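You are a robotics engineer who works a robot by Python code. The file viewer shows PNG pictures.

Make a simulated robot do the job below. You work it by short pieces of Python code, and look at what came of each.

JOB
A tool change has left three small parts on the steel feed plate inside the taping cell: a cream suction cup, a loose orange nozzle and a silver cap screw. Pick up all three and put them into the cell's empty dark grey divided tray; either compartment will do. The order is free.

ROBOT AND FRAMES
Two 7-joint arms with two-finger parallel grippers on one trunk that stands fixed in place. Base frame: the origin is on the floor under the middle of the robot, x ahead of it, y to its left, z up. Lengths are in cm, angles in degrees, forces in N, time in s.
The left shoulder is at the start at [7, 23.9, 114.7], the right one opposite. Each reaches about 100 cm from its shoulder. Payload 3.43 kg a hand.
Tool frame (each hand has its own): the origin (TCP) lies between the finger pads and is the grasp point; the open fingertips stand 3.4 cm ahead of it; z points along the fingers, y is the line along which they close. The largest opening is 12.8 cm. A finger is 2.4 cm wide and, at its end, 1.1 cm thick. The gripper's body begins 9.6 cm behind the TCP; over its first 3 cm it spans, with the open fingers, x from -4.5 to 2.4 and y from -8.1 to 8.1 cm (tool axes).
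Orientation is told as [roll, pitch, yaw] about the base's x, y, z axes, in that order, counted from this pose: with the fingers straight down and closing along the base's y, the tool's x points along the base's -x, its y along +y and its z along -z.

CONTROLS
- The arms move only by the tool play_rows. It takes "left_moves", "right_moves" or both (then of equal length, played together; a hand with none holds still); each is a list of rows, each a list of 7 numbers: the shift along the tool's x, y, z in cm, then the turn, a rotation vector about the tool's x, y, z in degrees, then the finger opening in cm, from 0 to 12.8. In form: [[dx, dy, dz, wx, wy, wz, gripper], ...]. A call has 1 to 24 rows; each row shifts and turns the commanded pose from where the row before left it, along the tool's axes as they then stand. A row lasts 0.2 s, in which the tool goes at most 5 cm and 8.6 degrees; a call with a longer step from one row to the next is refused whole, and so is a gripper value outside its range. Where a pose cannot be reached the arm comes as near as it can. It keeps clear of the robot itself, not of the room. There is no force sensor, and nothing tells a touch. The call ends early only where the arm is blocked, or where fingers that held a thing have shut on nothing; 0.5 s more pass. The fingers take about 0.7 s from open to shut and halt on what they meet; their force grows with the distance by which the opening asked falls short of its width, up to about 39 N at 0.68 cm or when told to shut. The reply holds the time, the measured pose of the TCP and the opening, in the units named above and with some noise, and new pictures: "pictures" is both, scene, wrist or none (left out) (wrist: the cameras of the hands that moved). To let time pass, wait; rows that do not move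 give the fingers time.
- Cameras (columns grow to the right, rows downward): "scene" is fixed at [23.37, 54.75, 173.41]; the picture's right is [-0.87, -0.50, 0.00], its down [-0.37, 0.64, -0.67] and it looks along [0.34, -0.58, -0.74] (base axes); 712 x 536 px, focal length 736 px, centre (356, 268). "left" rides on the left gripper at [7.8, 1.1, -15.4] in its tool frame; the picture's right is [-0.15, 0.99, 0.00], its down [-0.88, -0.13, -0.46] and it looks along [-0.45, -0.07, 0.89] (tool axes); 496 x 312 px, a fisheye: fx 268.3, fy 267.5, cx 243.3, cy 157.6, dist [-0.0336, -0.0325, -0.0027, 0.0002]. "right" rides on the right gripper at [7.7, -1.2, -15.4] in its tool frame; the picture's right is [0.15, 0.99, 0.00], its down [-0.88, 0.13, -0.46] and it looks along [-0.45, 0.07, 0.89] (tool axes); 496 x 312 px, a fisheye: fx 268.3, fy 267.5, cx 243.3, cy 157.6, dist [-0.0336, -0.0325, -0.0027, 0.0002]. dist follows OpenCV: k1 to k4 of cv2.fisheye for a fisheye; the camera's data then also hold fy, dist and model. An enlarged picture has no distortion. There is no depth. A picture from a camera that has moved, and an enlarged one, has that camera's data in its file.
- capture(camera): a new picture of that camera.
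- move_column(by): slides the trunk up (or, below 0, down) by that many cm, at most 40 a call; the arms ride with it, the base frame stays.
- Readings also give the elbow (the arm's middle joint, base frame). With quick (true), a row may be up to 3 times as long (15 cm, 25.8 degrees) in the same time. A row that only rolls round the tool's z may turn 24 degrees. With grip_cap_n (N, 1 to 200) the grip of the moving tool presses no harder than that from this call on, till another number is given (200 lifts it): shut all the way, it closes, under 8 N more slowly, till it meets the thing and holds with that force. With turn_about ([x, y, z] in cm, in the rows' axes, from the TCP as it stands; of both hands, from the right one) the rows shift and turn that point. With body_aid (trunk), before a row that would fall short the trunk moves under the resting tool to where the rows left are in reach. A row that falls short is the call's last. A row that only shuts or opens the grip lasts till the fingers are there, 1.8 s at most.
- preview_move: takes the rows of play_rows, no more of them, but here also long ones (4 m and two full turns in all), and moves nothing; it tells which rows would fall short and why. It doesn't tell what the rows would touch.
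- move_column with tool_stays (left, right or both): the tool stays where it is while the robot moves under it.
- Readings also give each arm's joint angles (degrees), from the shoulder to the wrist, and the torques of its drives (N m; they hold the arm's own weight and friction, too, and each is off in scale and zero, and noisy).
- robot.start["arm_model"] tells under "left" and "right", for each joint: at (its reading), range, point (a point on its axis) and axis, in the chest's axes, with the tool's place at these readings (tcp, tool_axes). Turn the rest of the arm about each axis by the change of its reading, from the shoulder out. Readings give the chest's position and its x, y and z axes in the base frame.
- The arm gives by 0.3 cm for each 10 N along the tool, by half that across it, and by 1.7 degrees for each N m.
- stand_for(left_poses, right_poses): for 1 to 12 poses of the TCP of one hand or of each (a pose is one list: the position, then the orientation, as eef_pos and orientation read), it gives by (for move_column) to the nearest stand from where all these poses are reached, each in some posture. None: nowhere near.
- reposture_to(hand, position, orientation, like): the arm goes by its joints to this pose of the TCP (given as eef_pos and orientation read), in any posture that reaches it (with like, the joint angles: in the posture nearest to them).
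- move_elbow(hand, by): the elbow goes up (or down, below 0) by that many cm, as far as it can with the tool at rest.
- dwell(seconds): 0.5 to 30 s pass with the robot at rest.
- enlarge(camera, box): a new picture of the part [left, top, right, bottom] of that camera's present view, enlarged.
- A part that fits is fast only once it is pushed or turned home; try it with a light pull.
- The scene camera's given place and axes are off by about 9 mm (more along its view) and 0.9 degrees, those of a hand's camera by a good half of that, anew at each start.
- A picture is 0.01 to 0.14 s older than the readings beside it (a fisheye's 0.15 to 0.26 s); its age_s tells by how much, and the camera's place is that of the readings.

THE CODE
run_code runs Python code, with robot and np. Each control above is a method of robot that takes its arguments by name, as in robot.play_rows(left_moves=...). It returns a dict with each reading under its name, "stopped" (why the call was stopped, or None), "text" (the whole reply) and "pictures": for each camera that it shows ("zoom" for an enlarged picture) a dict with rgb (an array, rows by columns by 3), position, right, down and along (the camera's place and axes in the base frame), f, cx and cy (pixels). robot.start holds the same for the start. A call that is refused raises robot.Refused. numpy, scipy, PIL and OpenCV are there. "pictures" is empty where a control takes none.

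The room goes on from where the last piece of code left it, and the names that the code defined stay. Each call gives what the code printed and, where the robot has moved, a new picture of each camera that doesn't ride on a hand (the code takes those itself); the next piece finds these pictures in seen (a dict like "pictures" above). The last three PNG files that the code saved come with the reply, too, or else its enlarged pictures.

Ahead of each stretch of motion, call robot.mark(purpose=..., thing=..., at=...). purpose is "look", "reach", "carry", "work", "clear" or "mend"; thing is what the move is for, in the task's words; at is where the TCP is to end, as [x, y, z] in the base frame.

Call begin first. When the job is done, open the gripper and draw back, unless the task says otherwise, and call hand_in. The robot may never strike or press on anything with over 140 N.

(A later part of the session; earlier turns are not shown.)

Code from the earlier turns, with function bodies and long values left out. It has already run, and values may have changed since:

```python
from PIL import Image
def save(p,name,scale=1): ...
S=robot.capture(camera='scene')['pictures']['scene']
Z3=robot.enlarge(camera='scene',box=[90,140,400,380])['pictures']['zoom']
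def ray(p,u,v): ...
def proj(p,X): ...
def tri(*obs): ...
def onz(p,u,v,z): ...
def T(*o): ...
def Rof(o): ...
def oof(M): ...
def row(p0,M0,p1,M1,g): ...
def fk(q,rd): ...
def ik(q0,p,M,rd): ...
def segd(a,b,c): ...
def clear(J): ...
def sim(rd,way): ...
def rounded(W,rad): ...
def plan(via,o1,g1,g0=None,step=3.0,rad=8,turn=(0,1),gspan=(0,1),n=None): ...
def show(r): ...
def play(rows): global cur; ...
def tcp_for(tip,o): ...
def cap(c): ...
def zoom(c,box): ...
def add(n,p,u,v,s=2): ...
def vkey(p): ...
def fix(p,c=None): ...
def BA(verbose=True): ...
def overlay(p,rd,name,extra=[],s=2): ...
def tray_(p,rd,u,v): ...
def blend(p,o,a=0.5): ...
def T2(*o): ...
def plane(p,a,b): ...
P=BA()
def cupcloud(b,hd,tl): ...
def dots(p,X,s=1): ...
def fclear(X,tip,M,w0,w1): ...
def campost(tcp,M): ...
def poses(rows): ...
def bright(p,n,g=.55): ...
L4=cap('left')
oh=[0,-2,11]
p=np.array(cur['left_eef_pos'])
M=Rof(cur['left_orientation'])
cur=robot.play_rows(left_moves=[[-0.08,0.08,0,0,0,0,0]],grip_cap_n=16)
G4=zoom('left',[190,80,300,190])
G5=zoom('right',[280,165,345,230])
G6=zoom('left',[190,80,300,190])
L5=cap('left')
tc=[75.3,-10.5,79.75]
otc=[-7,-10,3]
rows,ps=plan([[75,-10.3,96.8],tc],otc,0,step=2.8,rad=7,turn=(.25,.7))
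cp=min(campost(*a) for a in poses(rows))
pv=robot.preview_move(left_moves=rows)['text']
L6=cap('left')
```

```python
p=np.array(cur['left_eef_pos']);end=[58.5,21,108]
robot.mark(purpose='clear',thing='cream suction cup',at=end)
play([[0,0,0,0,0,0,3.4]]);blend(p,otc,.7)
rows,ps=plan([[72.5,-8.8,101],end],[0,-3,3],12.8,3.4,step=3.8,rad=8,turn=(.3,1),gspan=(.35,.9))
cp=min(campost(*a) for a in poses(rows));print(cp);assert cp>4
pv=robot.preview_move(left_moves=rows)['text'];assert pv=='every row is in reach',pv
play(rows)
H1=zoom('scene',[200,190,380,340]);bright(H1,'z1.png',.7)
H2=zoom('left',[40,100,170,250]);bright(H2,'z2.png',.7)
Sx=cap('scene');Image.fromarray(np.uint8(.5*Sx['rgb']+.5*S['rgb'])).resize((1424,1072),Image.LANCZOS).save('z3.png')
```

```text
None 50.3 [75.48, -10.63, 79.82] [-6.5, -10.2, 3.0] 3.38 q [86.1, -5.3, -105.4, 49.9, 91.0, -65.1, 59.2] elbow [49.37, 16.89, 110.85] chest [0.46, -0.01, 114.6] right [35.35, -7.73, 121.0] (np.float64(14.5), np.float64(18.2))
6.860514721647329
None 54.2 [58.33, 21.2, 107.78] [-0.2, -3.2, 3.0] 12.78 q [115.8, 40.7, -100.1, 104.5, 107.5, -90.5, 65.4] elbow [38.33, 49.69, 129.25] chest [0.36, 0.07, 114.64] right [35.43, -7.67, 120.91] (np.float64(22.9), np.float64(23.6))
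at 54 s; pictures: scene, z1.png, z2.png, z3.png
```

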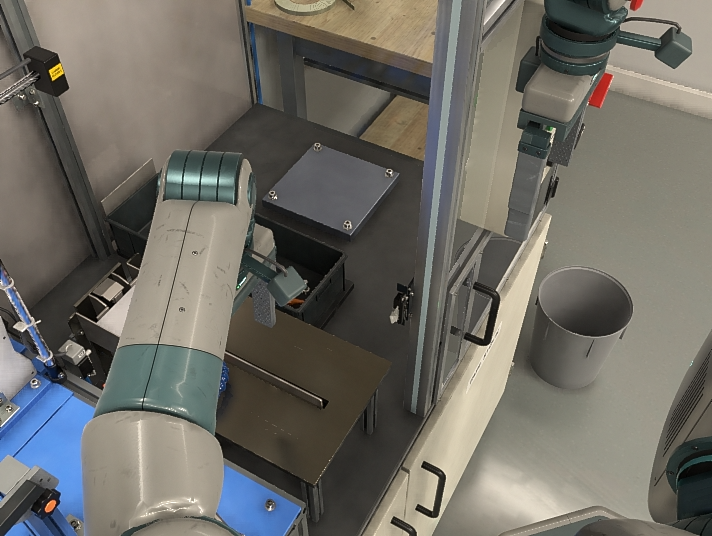

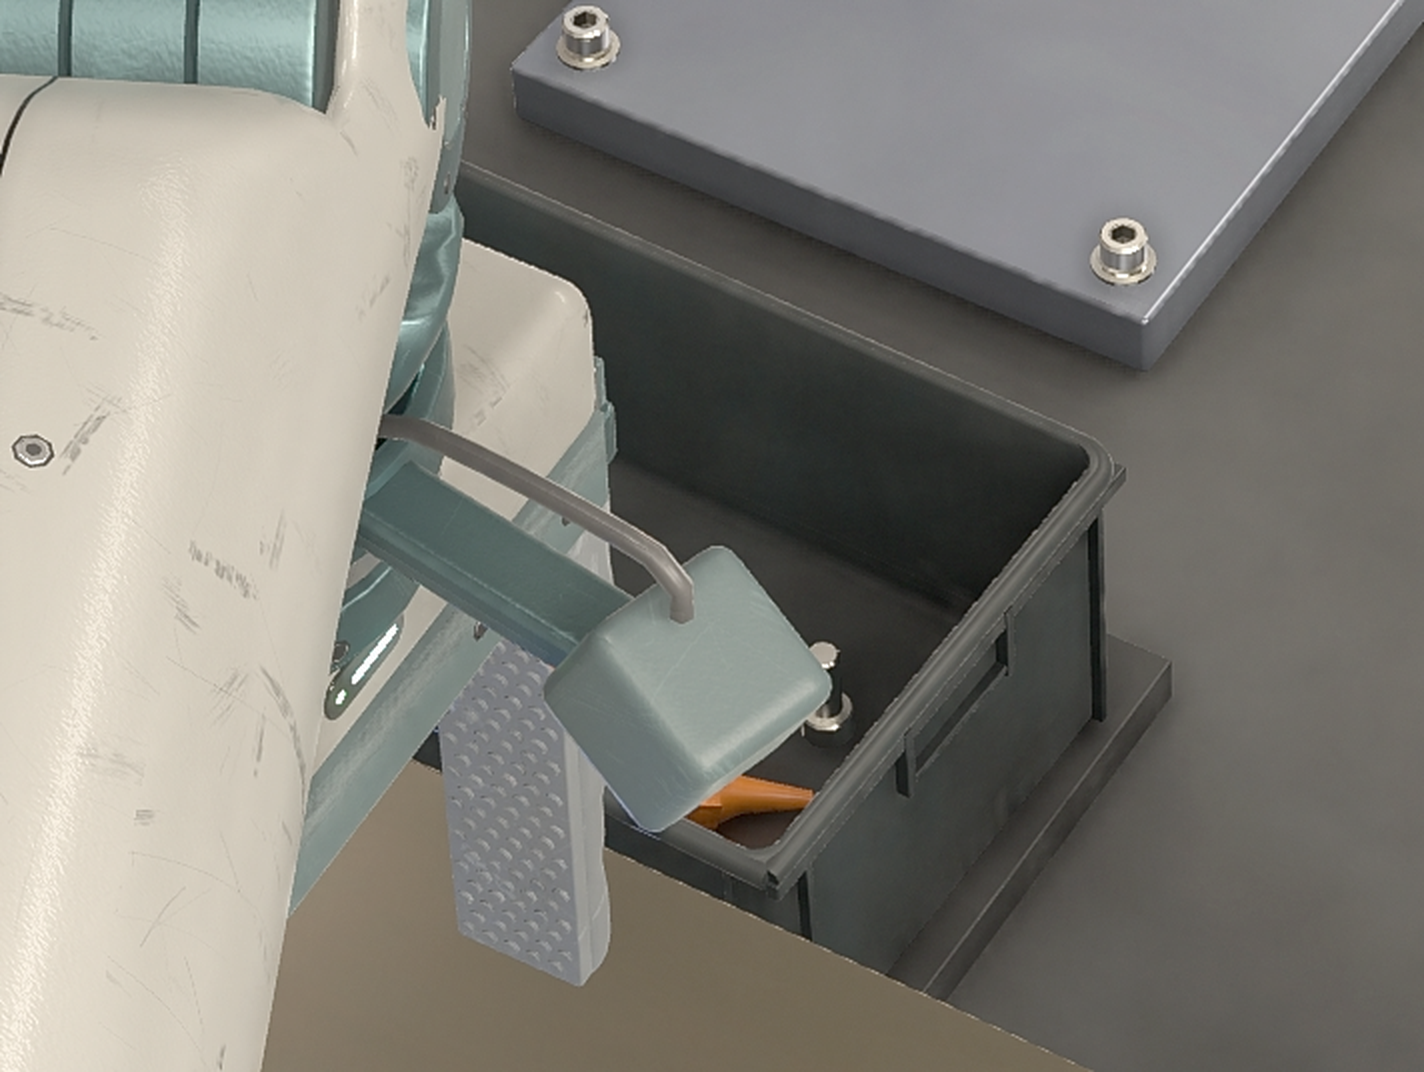

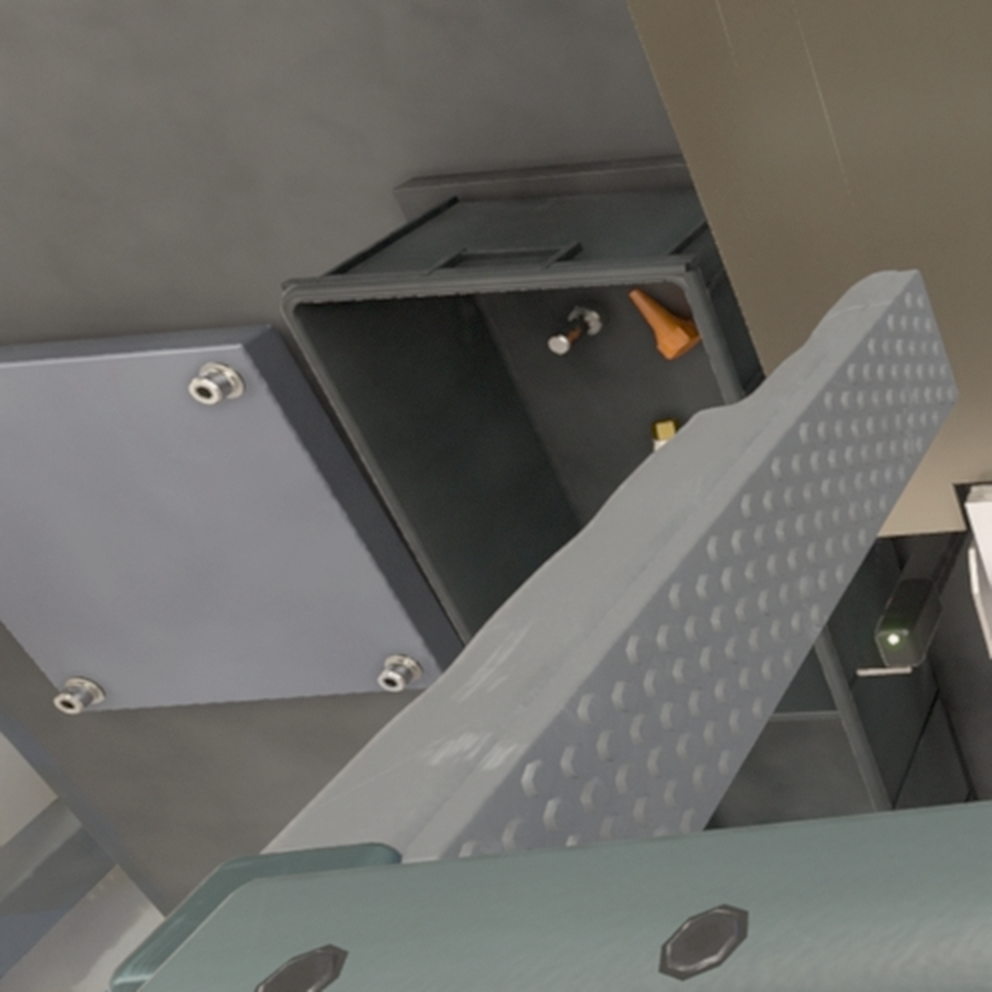

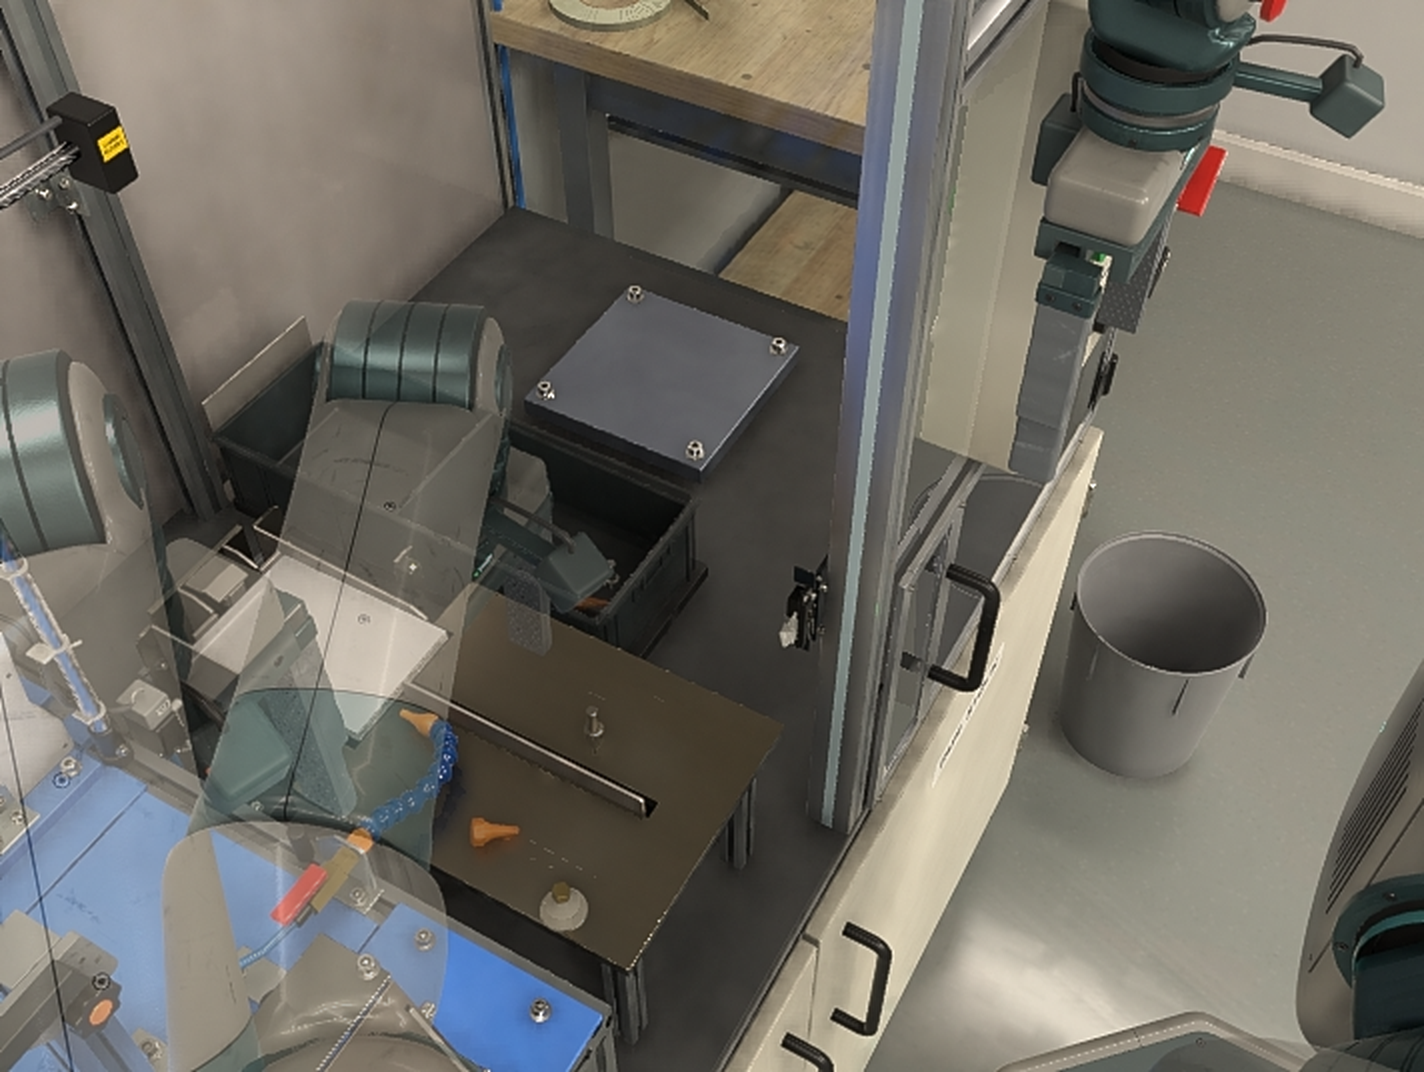

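```python
print('cup hex',onz(fix(H2),664/2,430/2,77),'nozzle',onz(fix(H2),678/2,340/2,76.8),'screw',T2((H2,558,344),(H1,824,655)))
print('tray corners',onz(fix(H2),696/2,262/2,83.66),P['trayNL'],onz(fix(H2),281/2,286/2,83.66),P['trayNR'])
bright(cap('left'),'l.png',.8)
```

```text
cup hex [76.05 -9.7  77.  ] nozzle [71.88 -7.66 76.8 ] screw (array([ 70.17, -10.32,  80.08]), [0.12, 0.12])
tray corners [65.67 -1.51 83.66] [65.82 -3.17 83.67] [ 65.27 -16.12  83.66] [ 65.79 -17.63  83.66]
at 54 s; pictures: l.png
```

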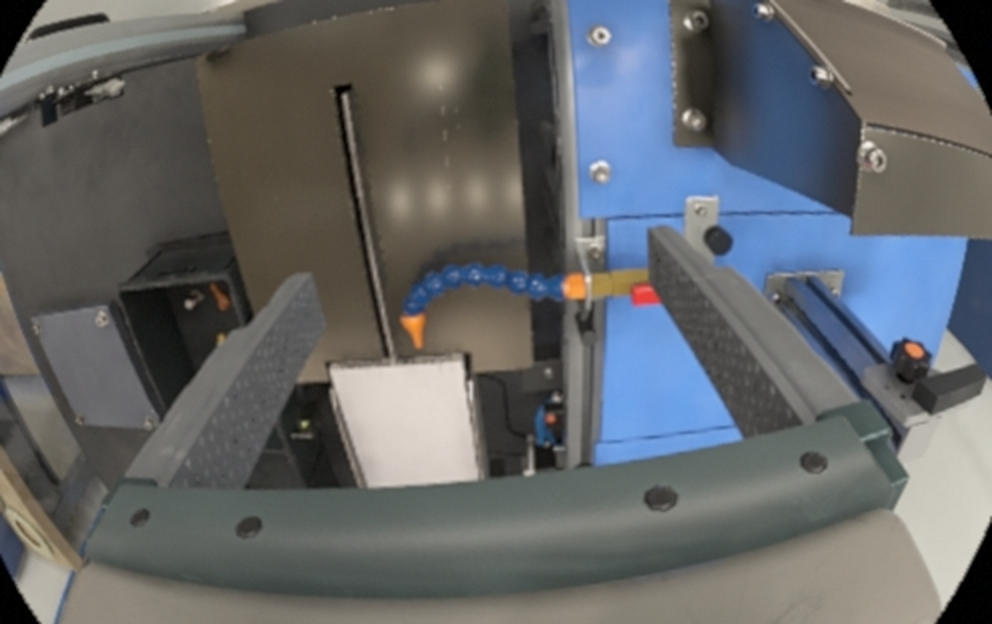

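```python
print('L4',onz(fix(L4),787/2,345/2,83.66),onz(fix(L4),270/2,4/2,83.66))
print('L5',onz(fix(L5),282/2,279/2,83.66),onz(fix(L5),107/2,279/2,83.66))
print('L6',onz(fix(L6),803/2,25/2,83.66),onz(fix(L6),113/2,103/2,83.66))
print('gb1 now',onz(fix(H2),205/2,390/2,77.26))
print('corners now',T2((H2,696,262),(H1,772,880)),T2((H2,284,283),(H1,1126,467)))
print(ps[:9])
H3=zoom('scene',[90,140,400,380]);bright(H3,'z1.png',.7);bright(Z3,'z2.png',.7)
H4=zoom('scene',[290,230,380,340]);bright(H4,'z3.png',.6)
```

```text
L4 [65.9  -2.8  83.66] [ 65.84 -17.5   83.66]
L5 [65.8  -3.26 83.66] [ 66.07 -17.89  83.66]
L6 [65.82 -3.1  83.66] [ 65.73 -17.66  83.66]
gb1 now [ 72.2  -28.13  77.26]
corners now (array([63.22,  2.01, 89.64]), [0.1, 0.1]) (array([ 65.4 , -16.3 ,  83.43]), [0.13, 0.13])
[[ 75.26 -10.47  80.96]
 [ 74.94 -10.28  83.3 ]
 [ 74.46  -9.99  86.8 ]
 [ 73.97  -9.69  90.3 ]
 [ 73.48  -9.38  93.8 ]
 [ 72.77  -8.53  97.16]
 [ 71.67  -6.71  99.98]
 [ 70.3   -4.06 101.85]
 [ 68.83  -0.99 102.84]]
at 54 s; pictures: z1.png, z2.png, z3.png
```

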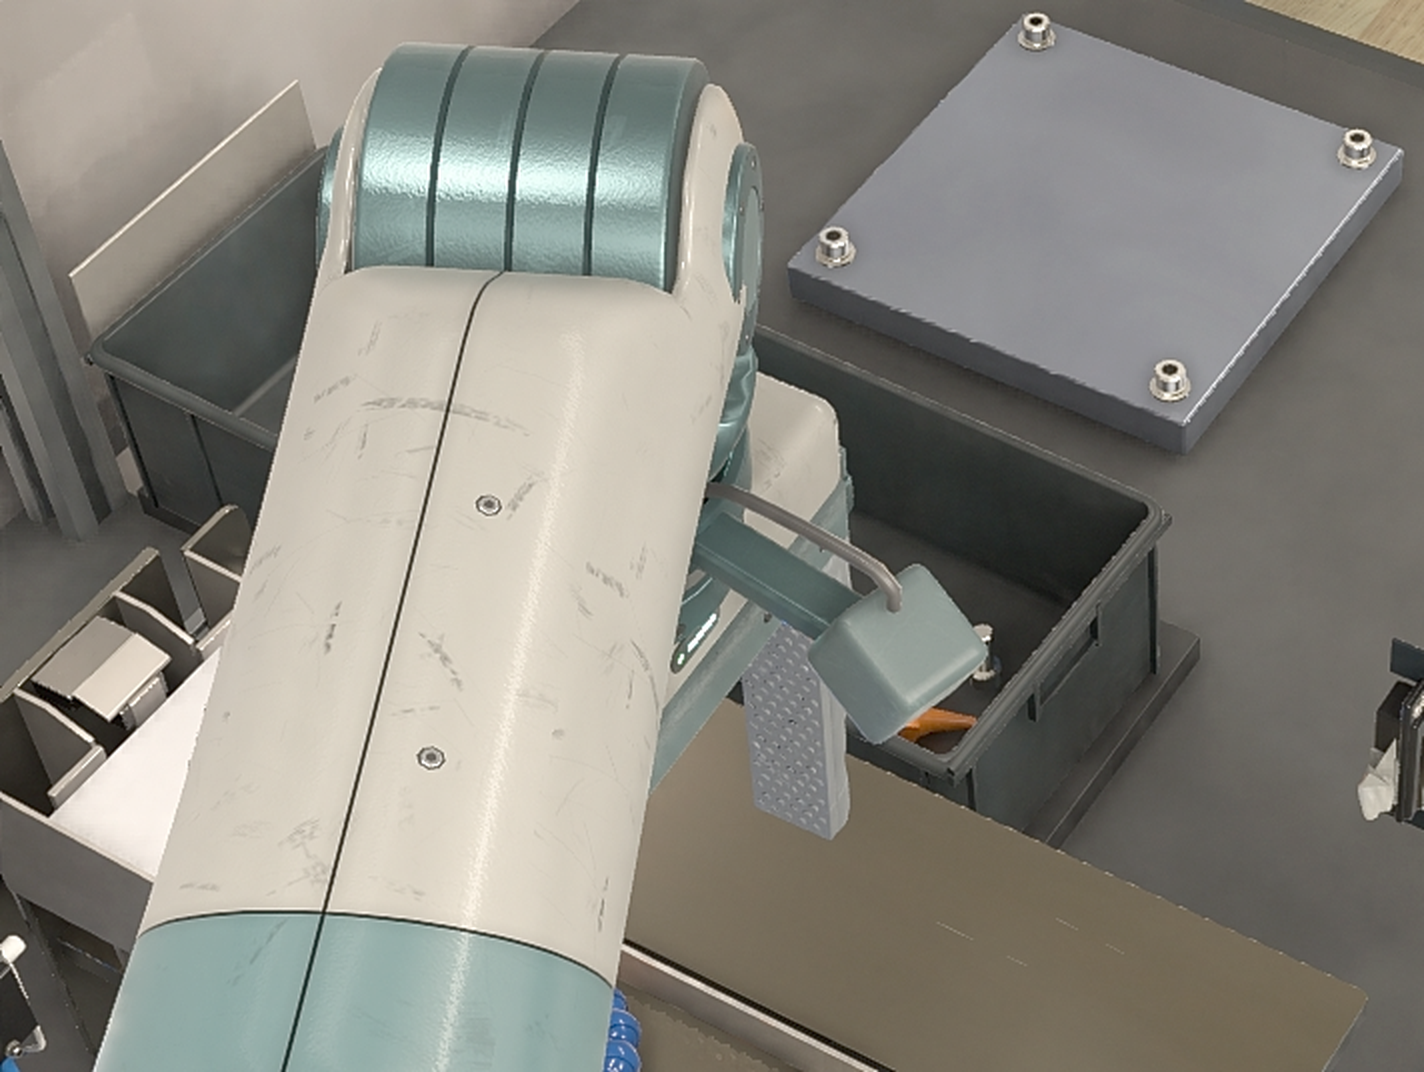

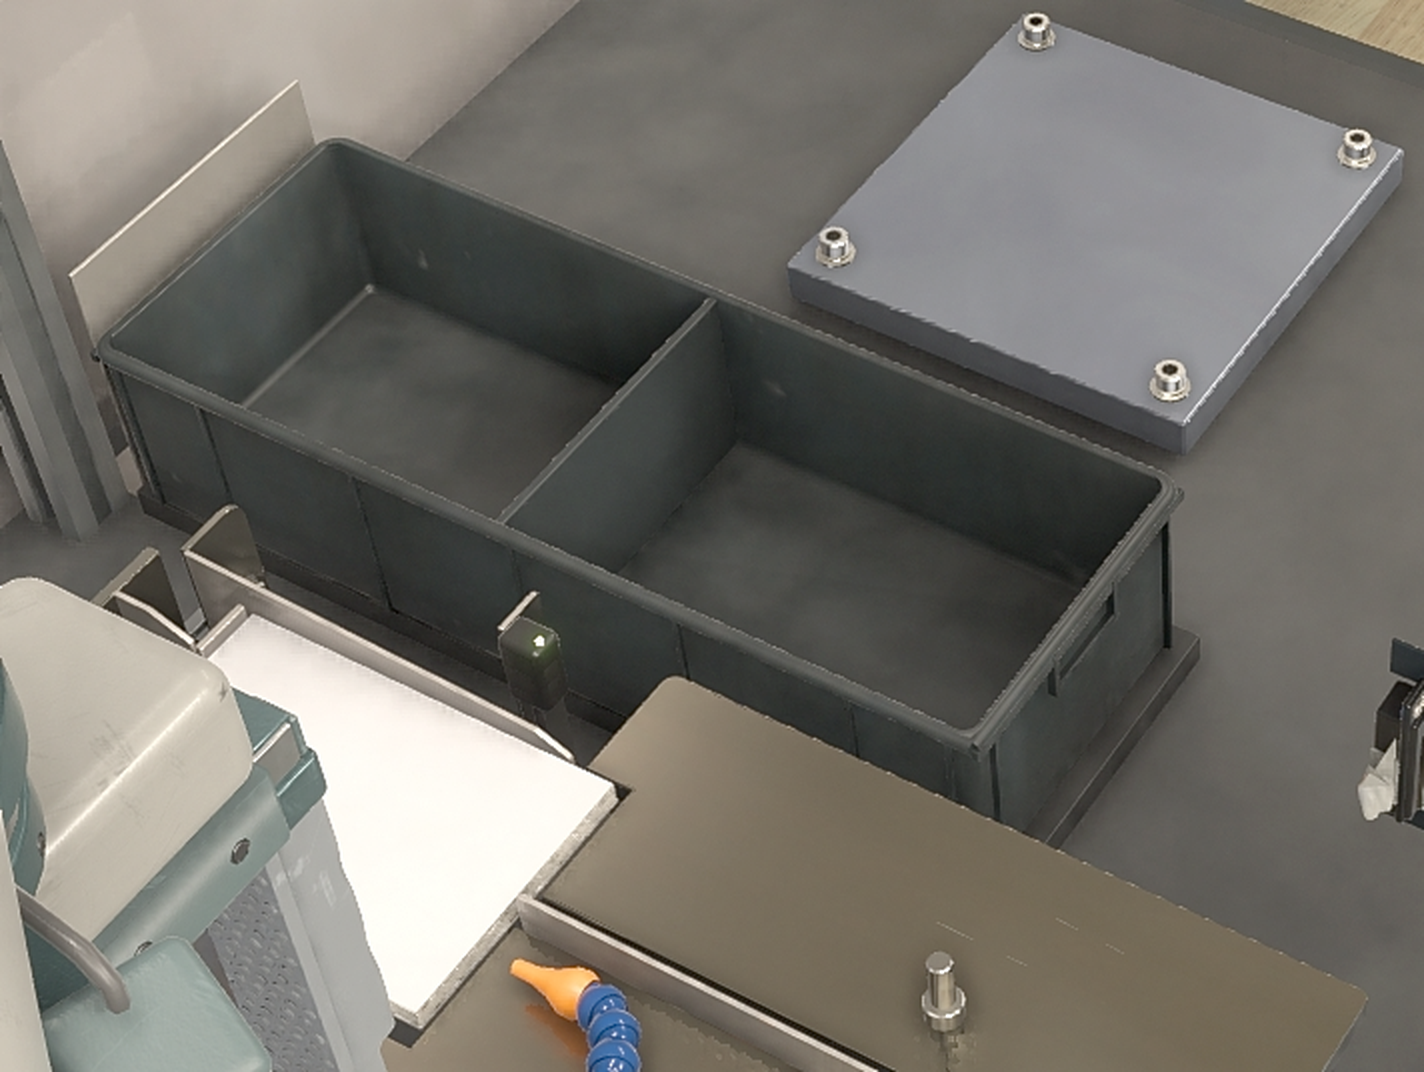

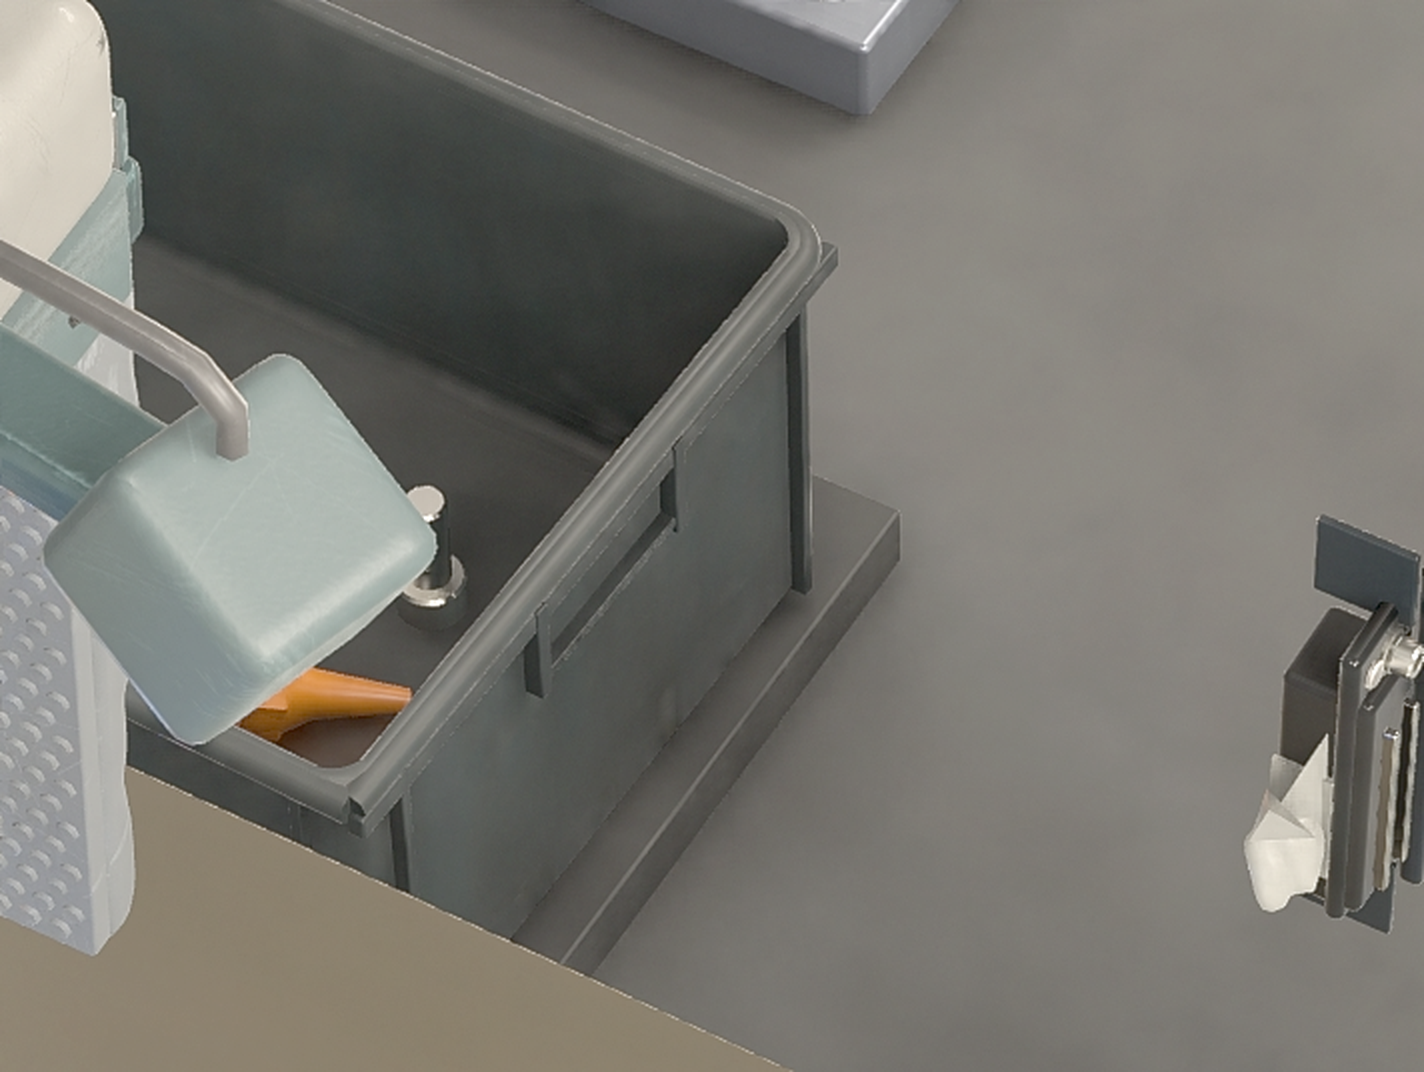

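Request:
hand_in()

```text
Handed in.
```

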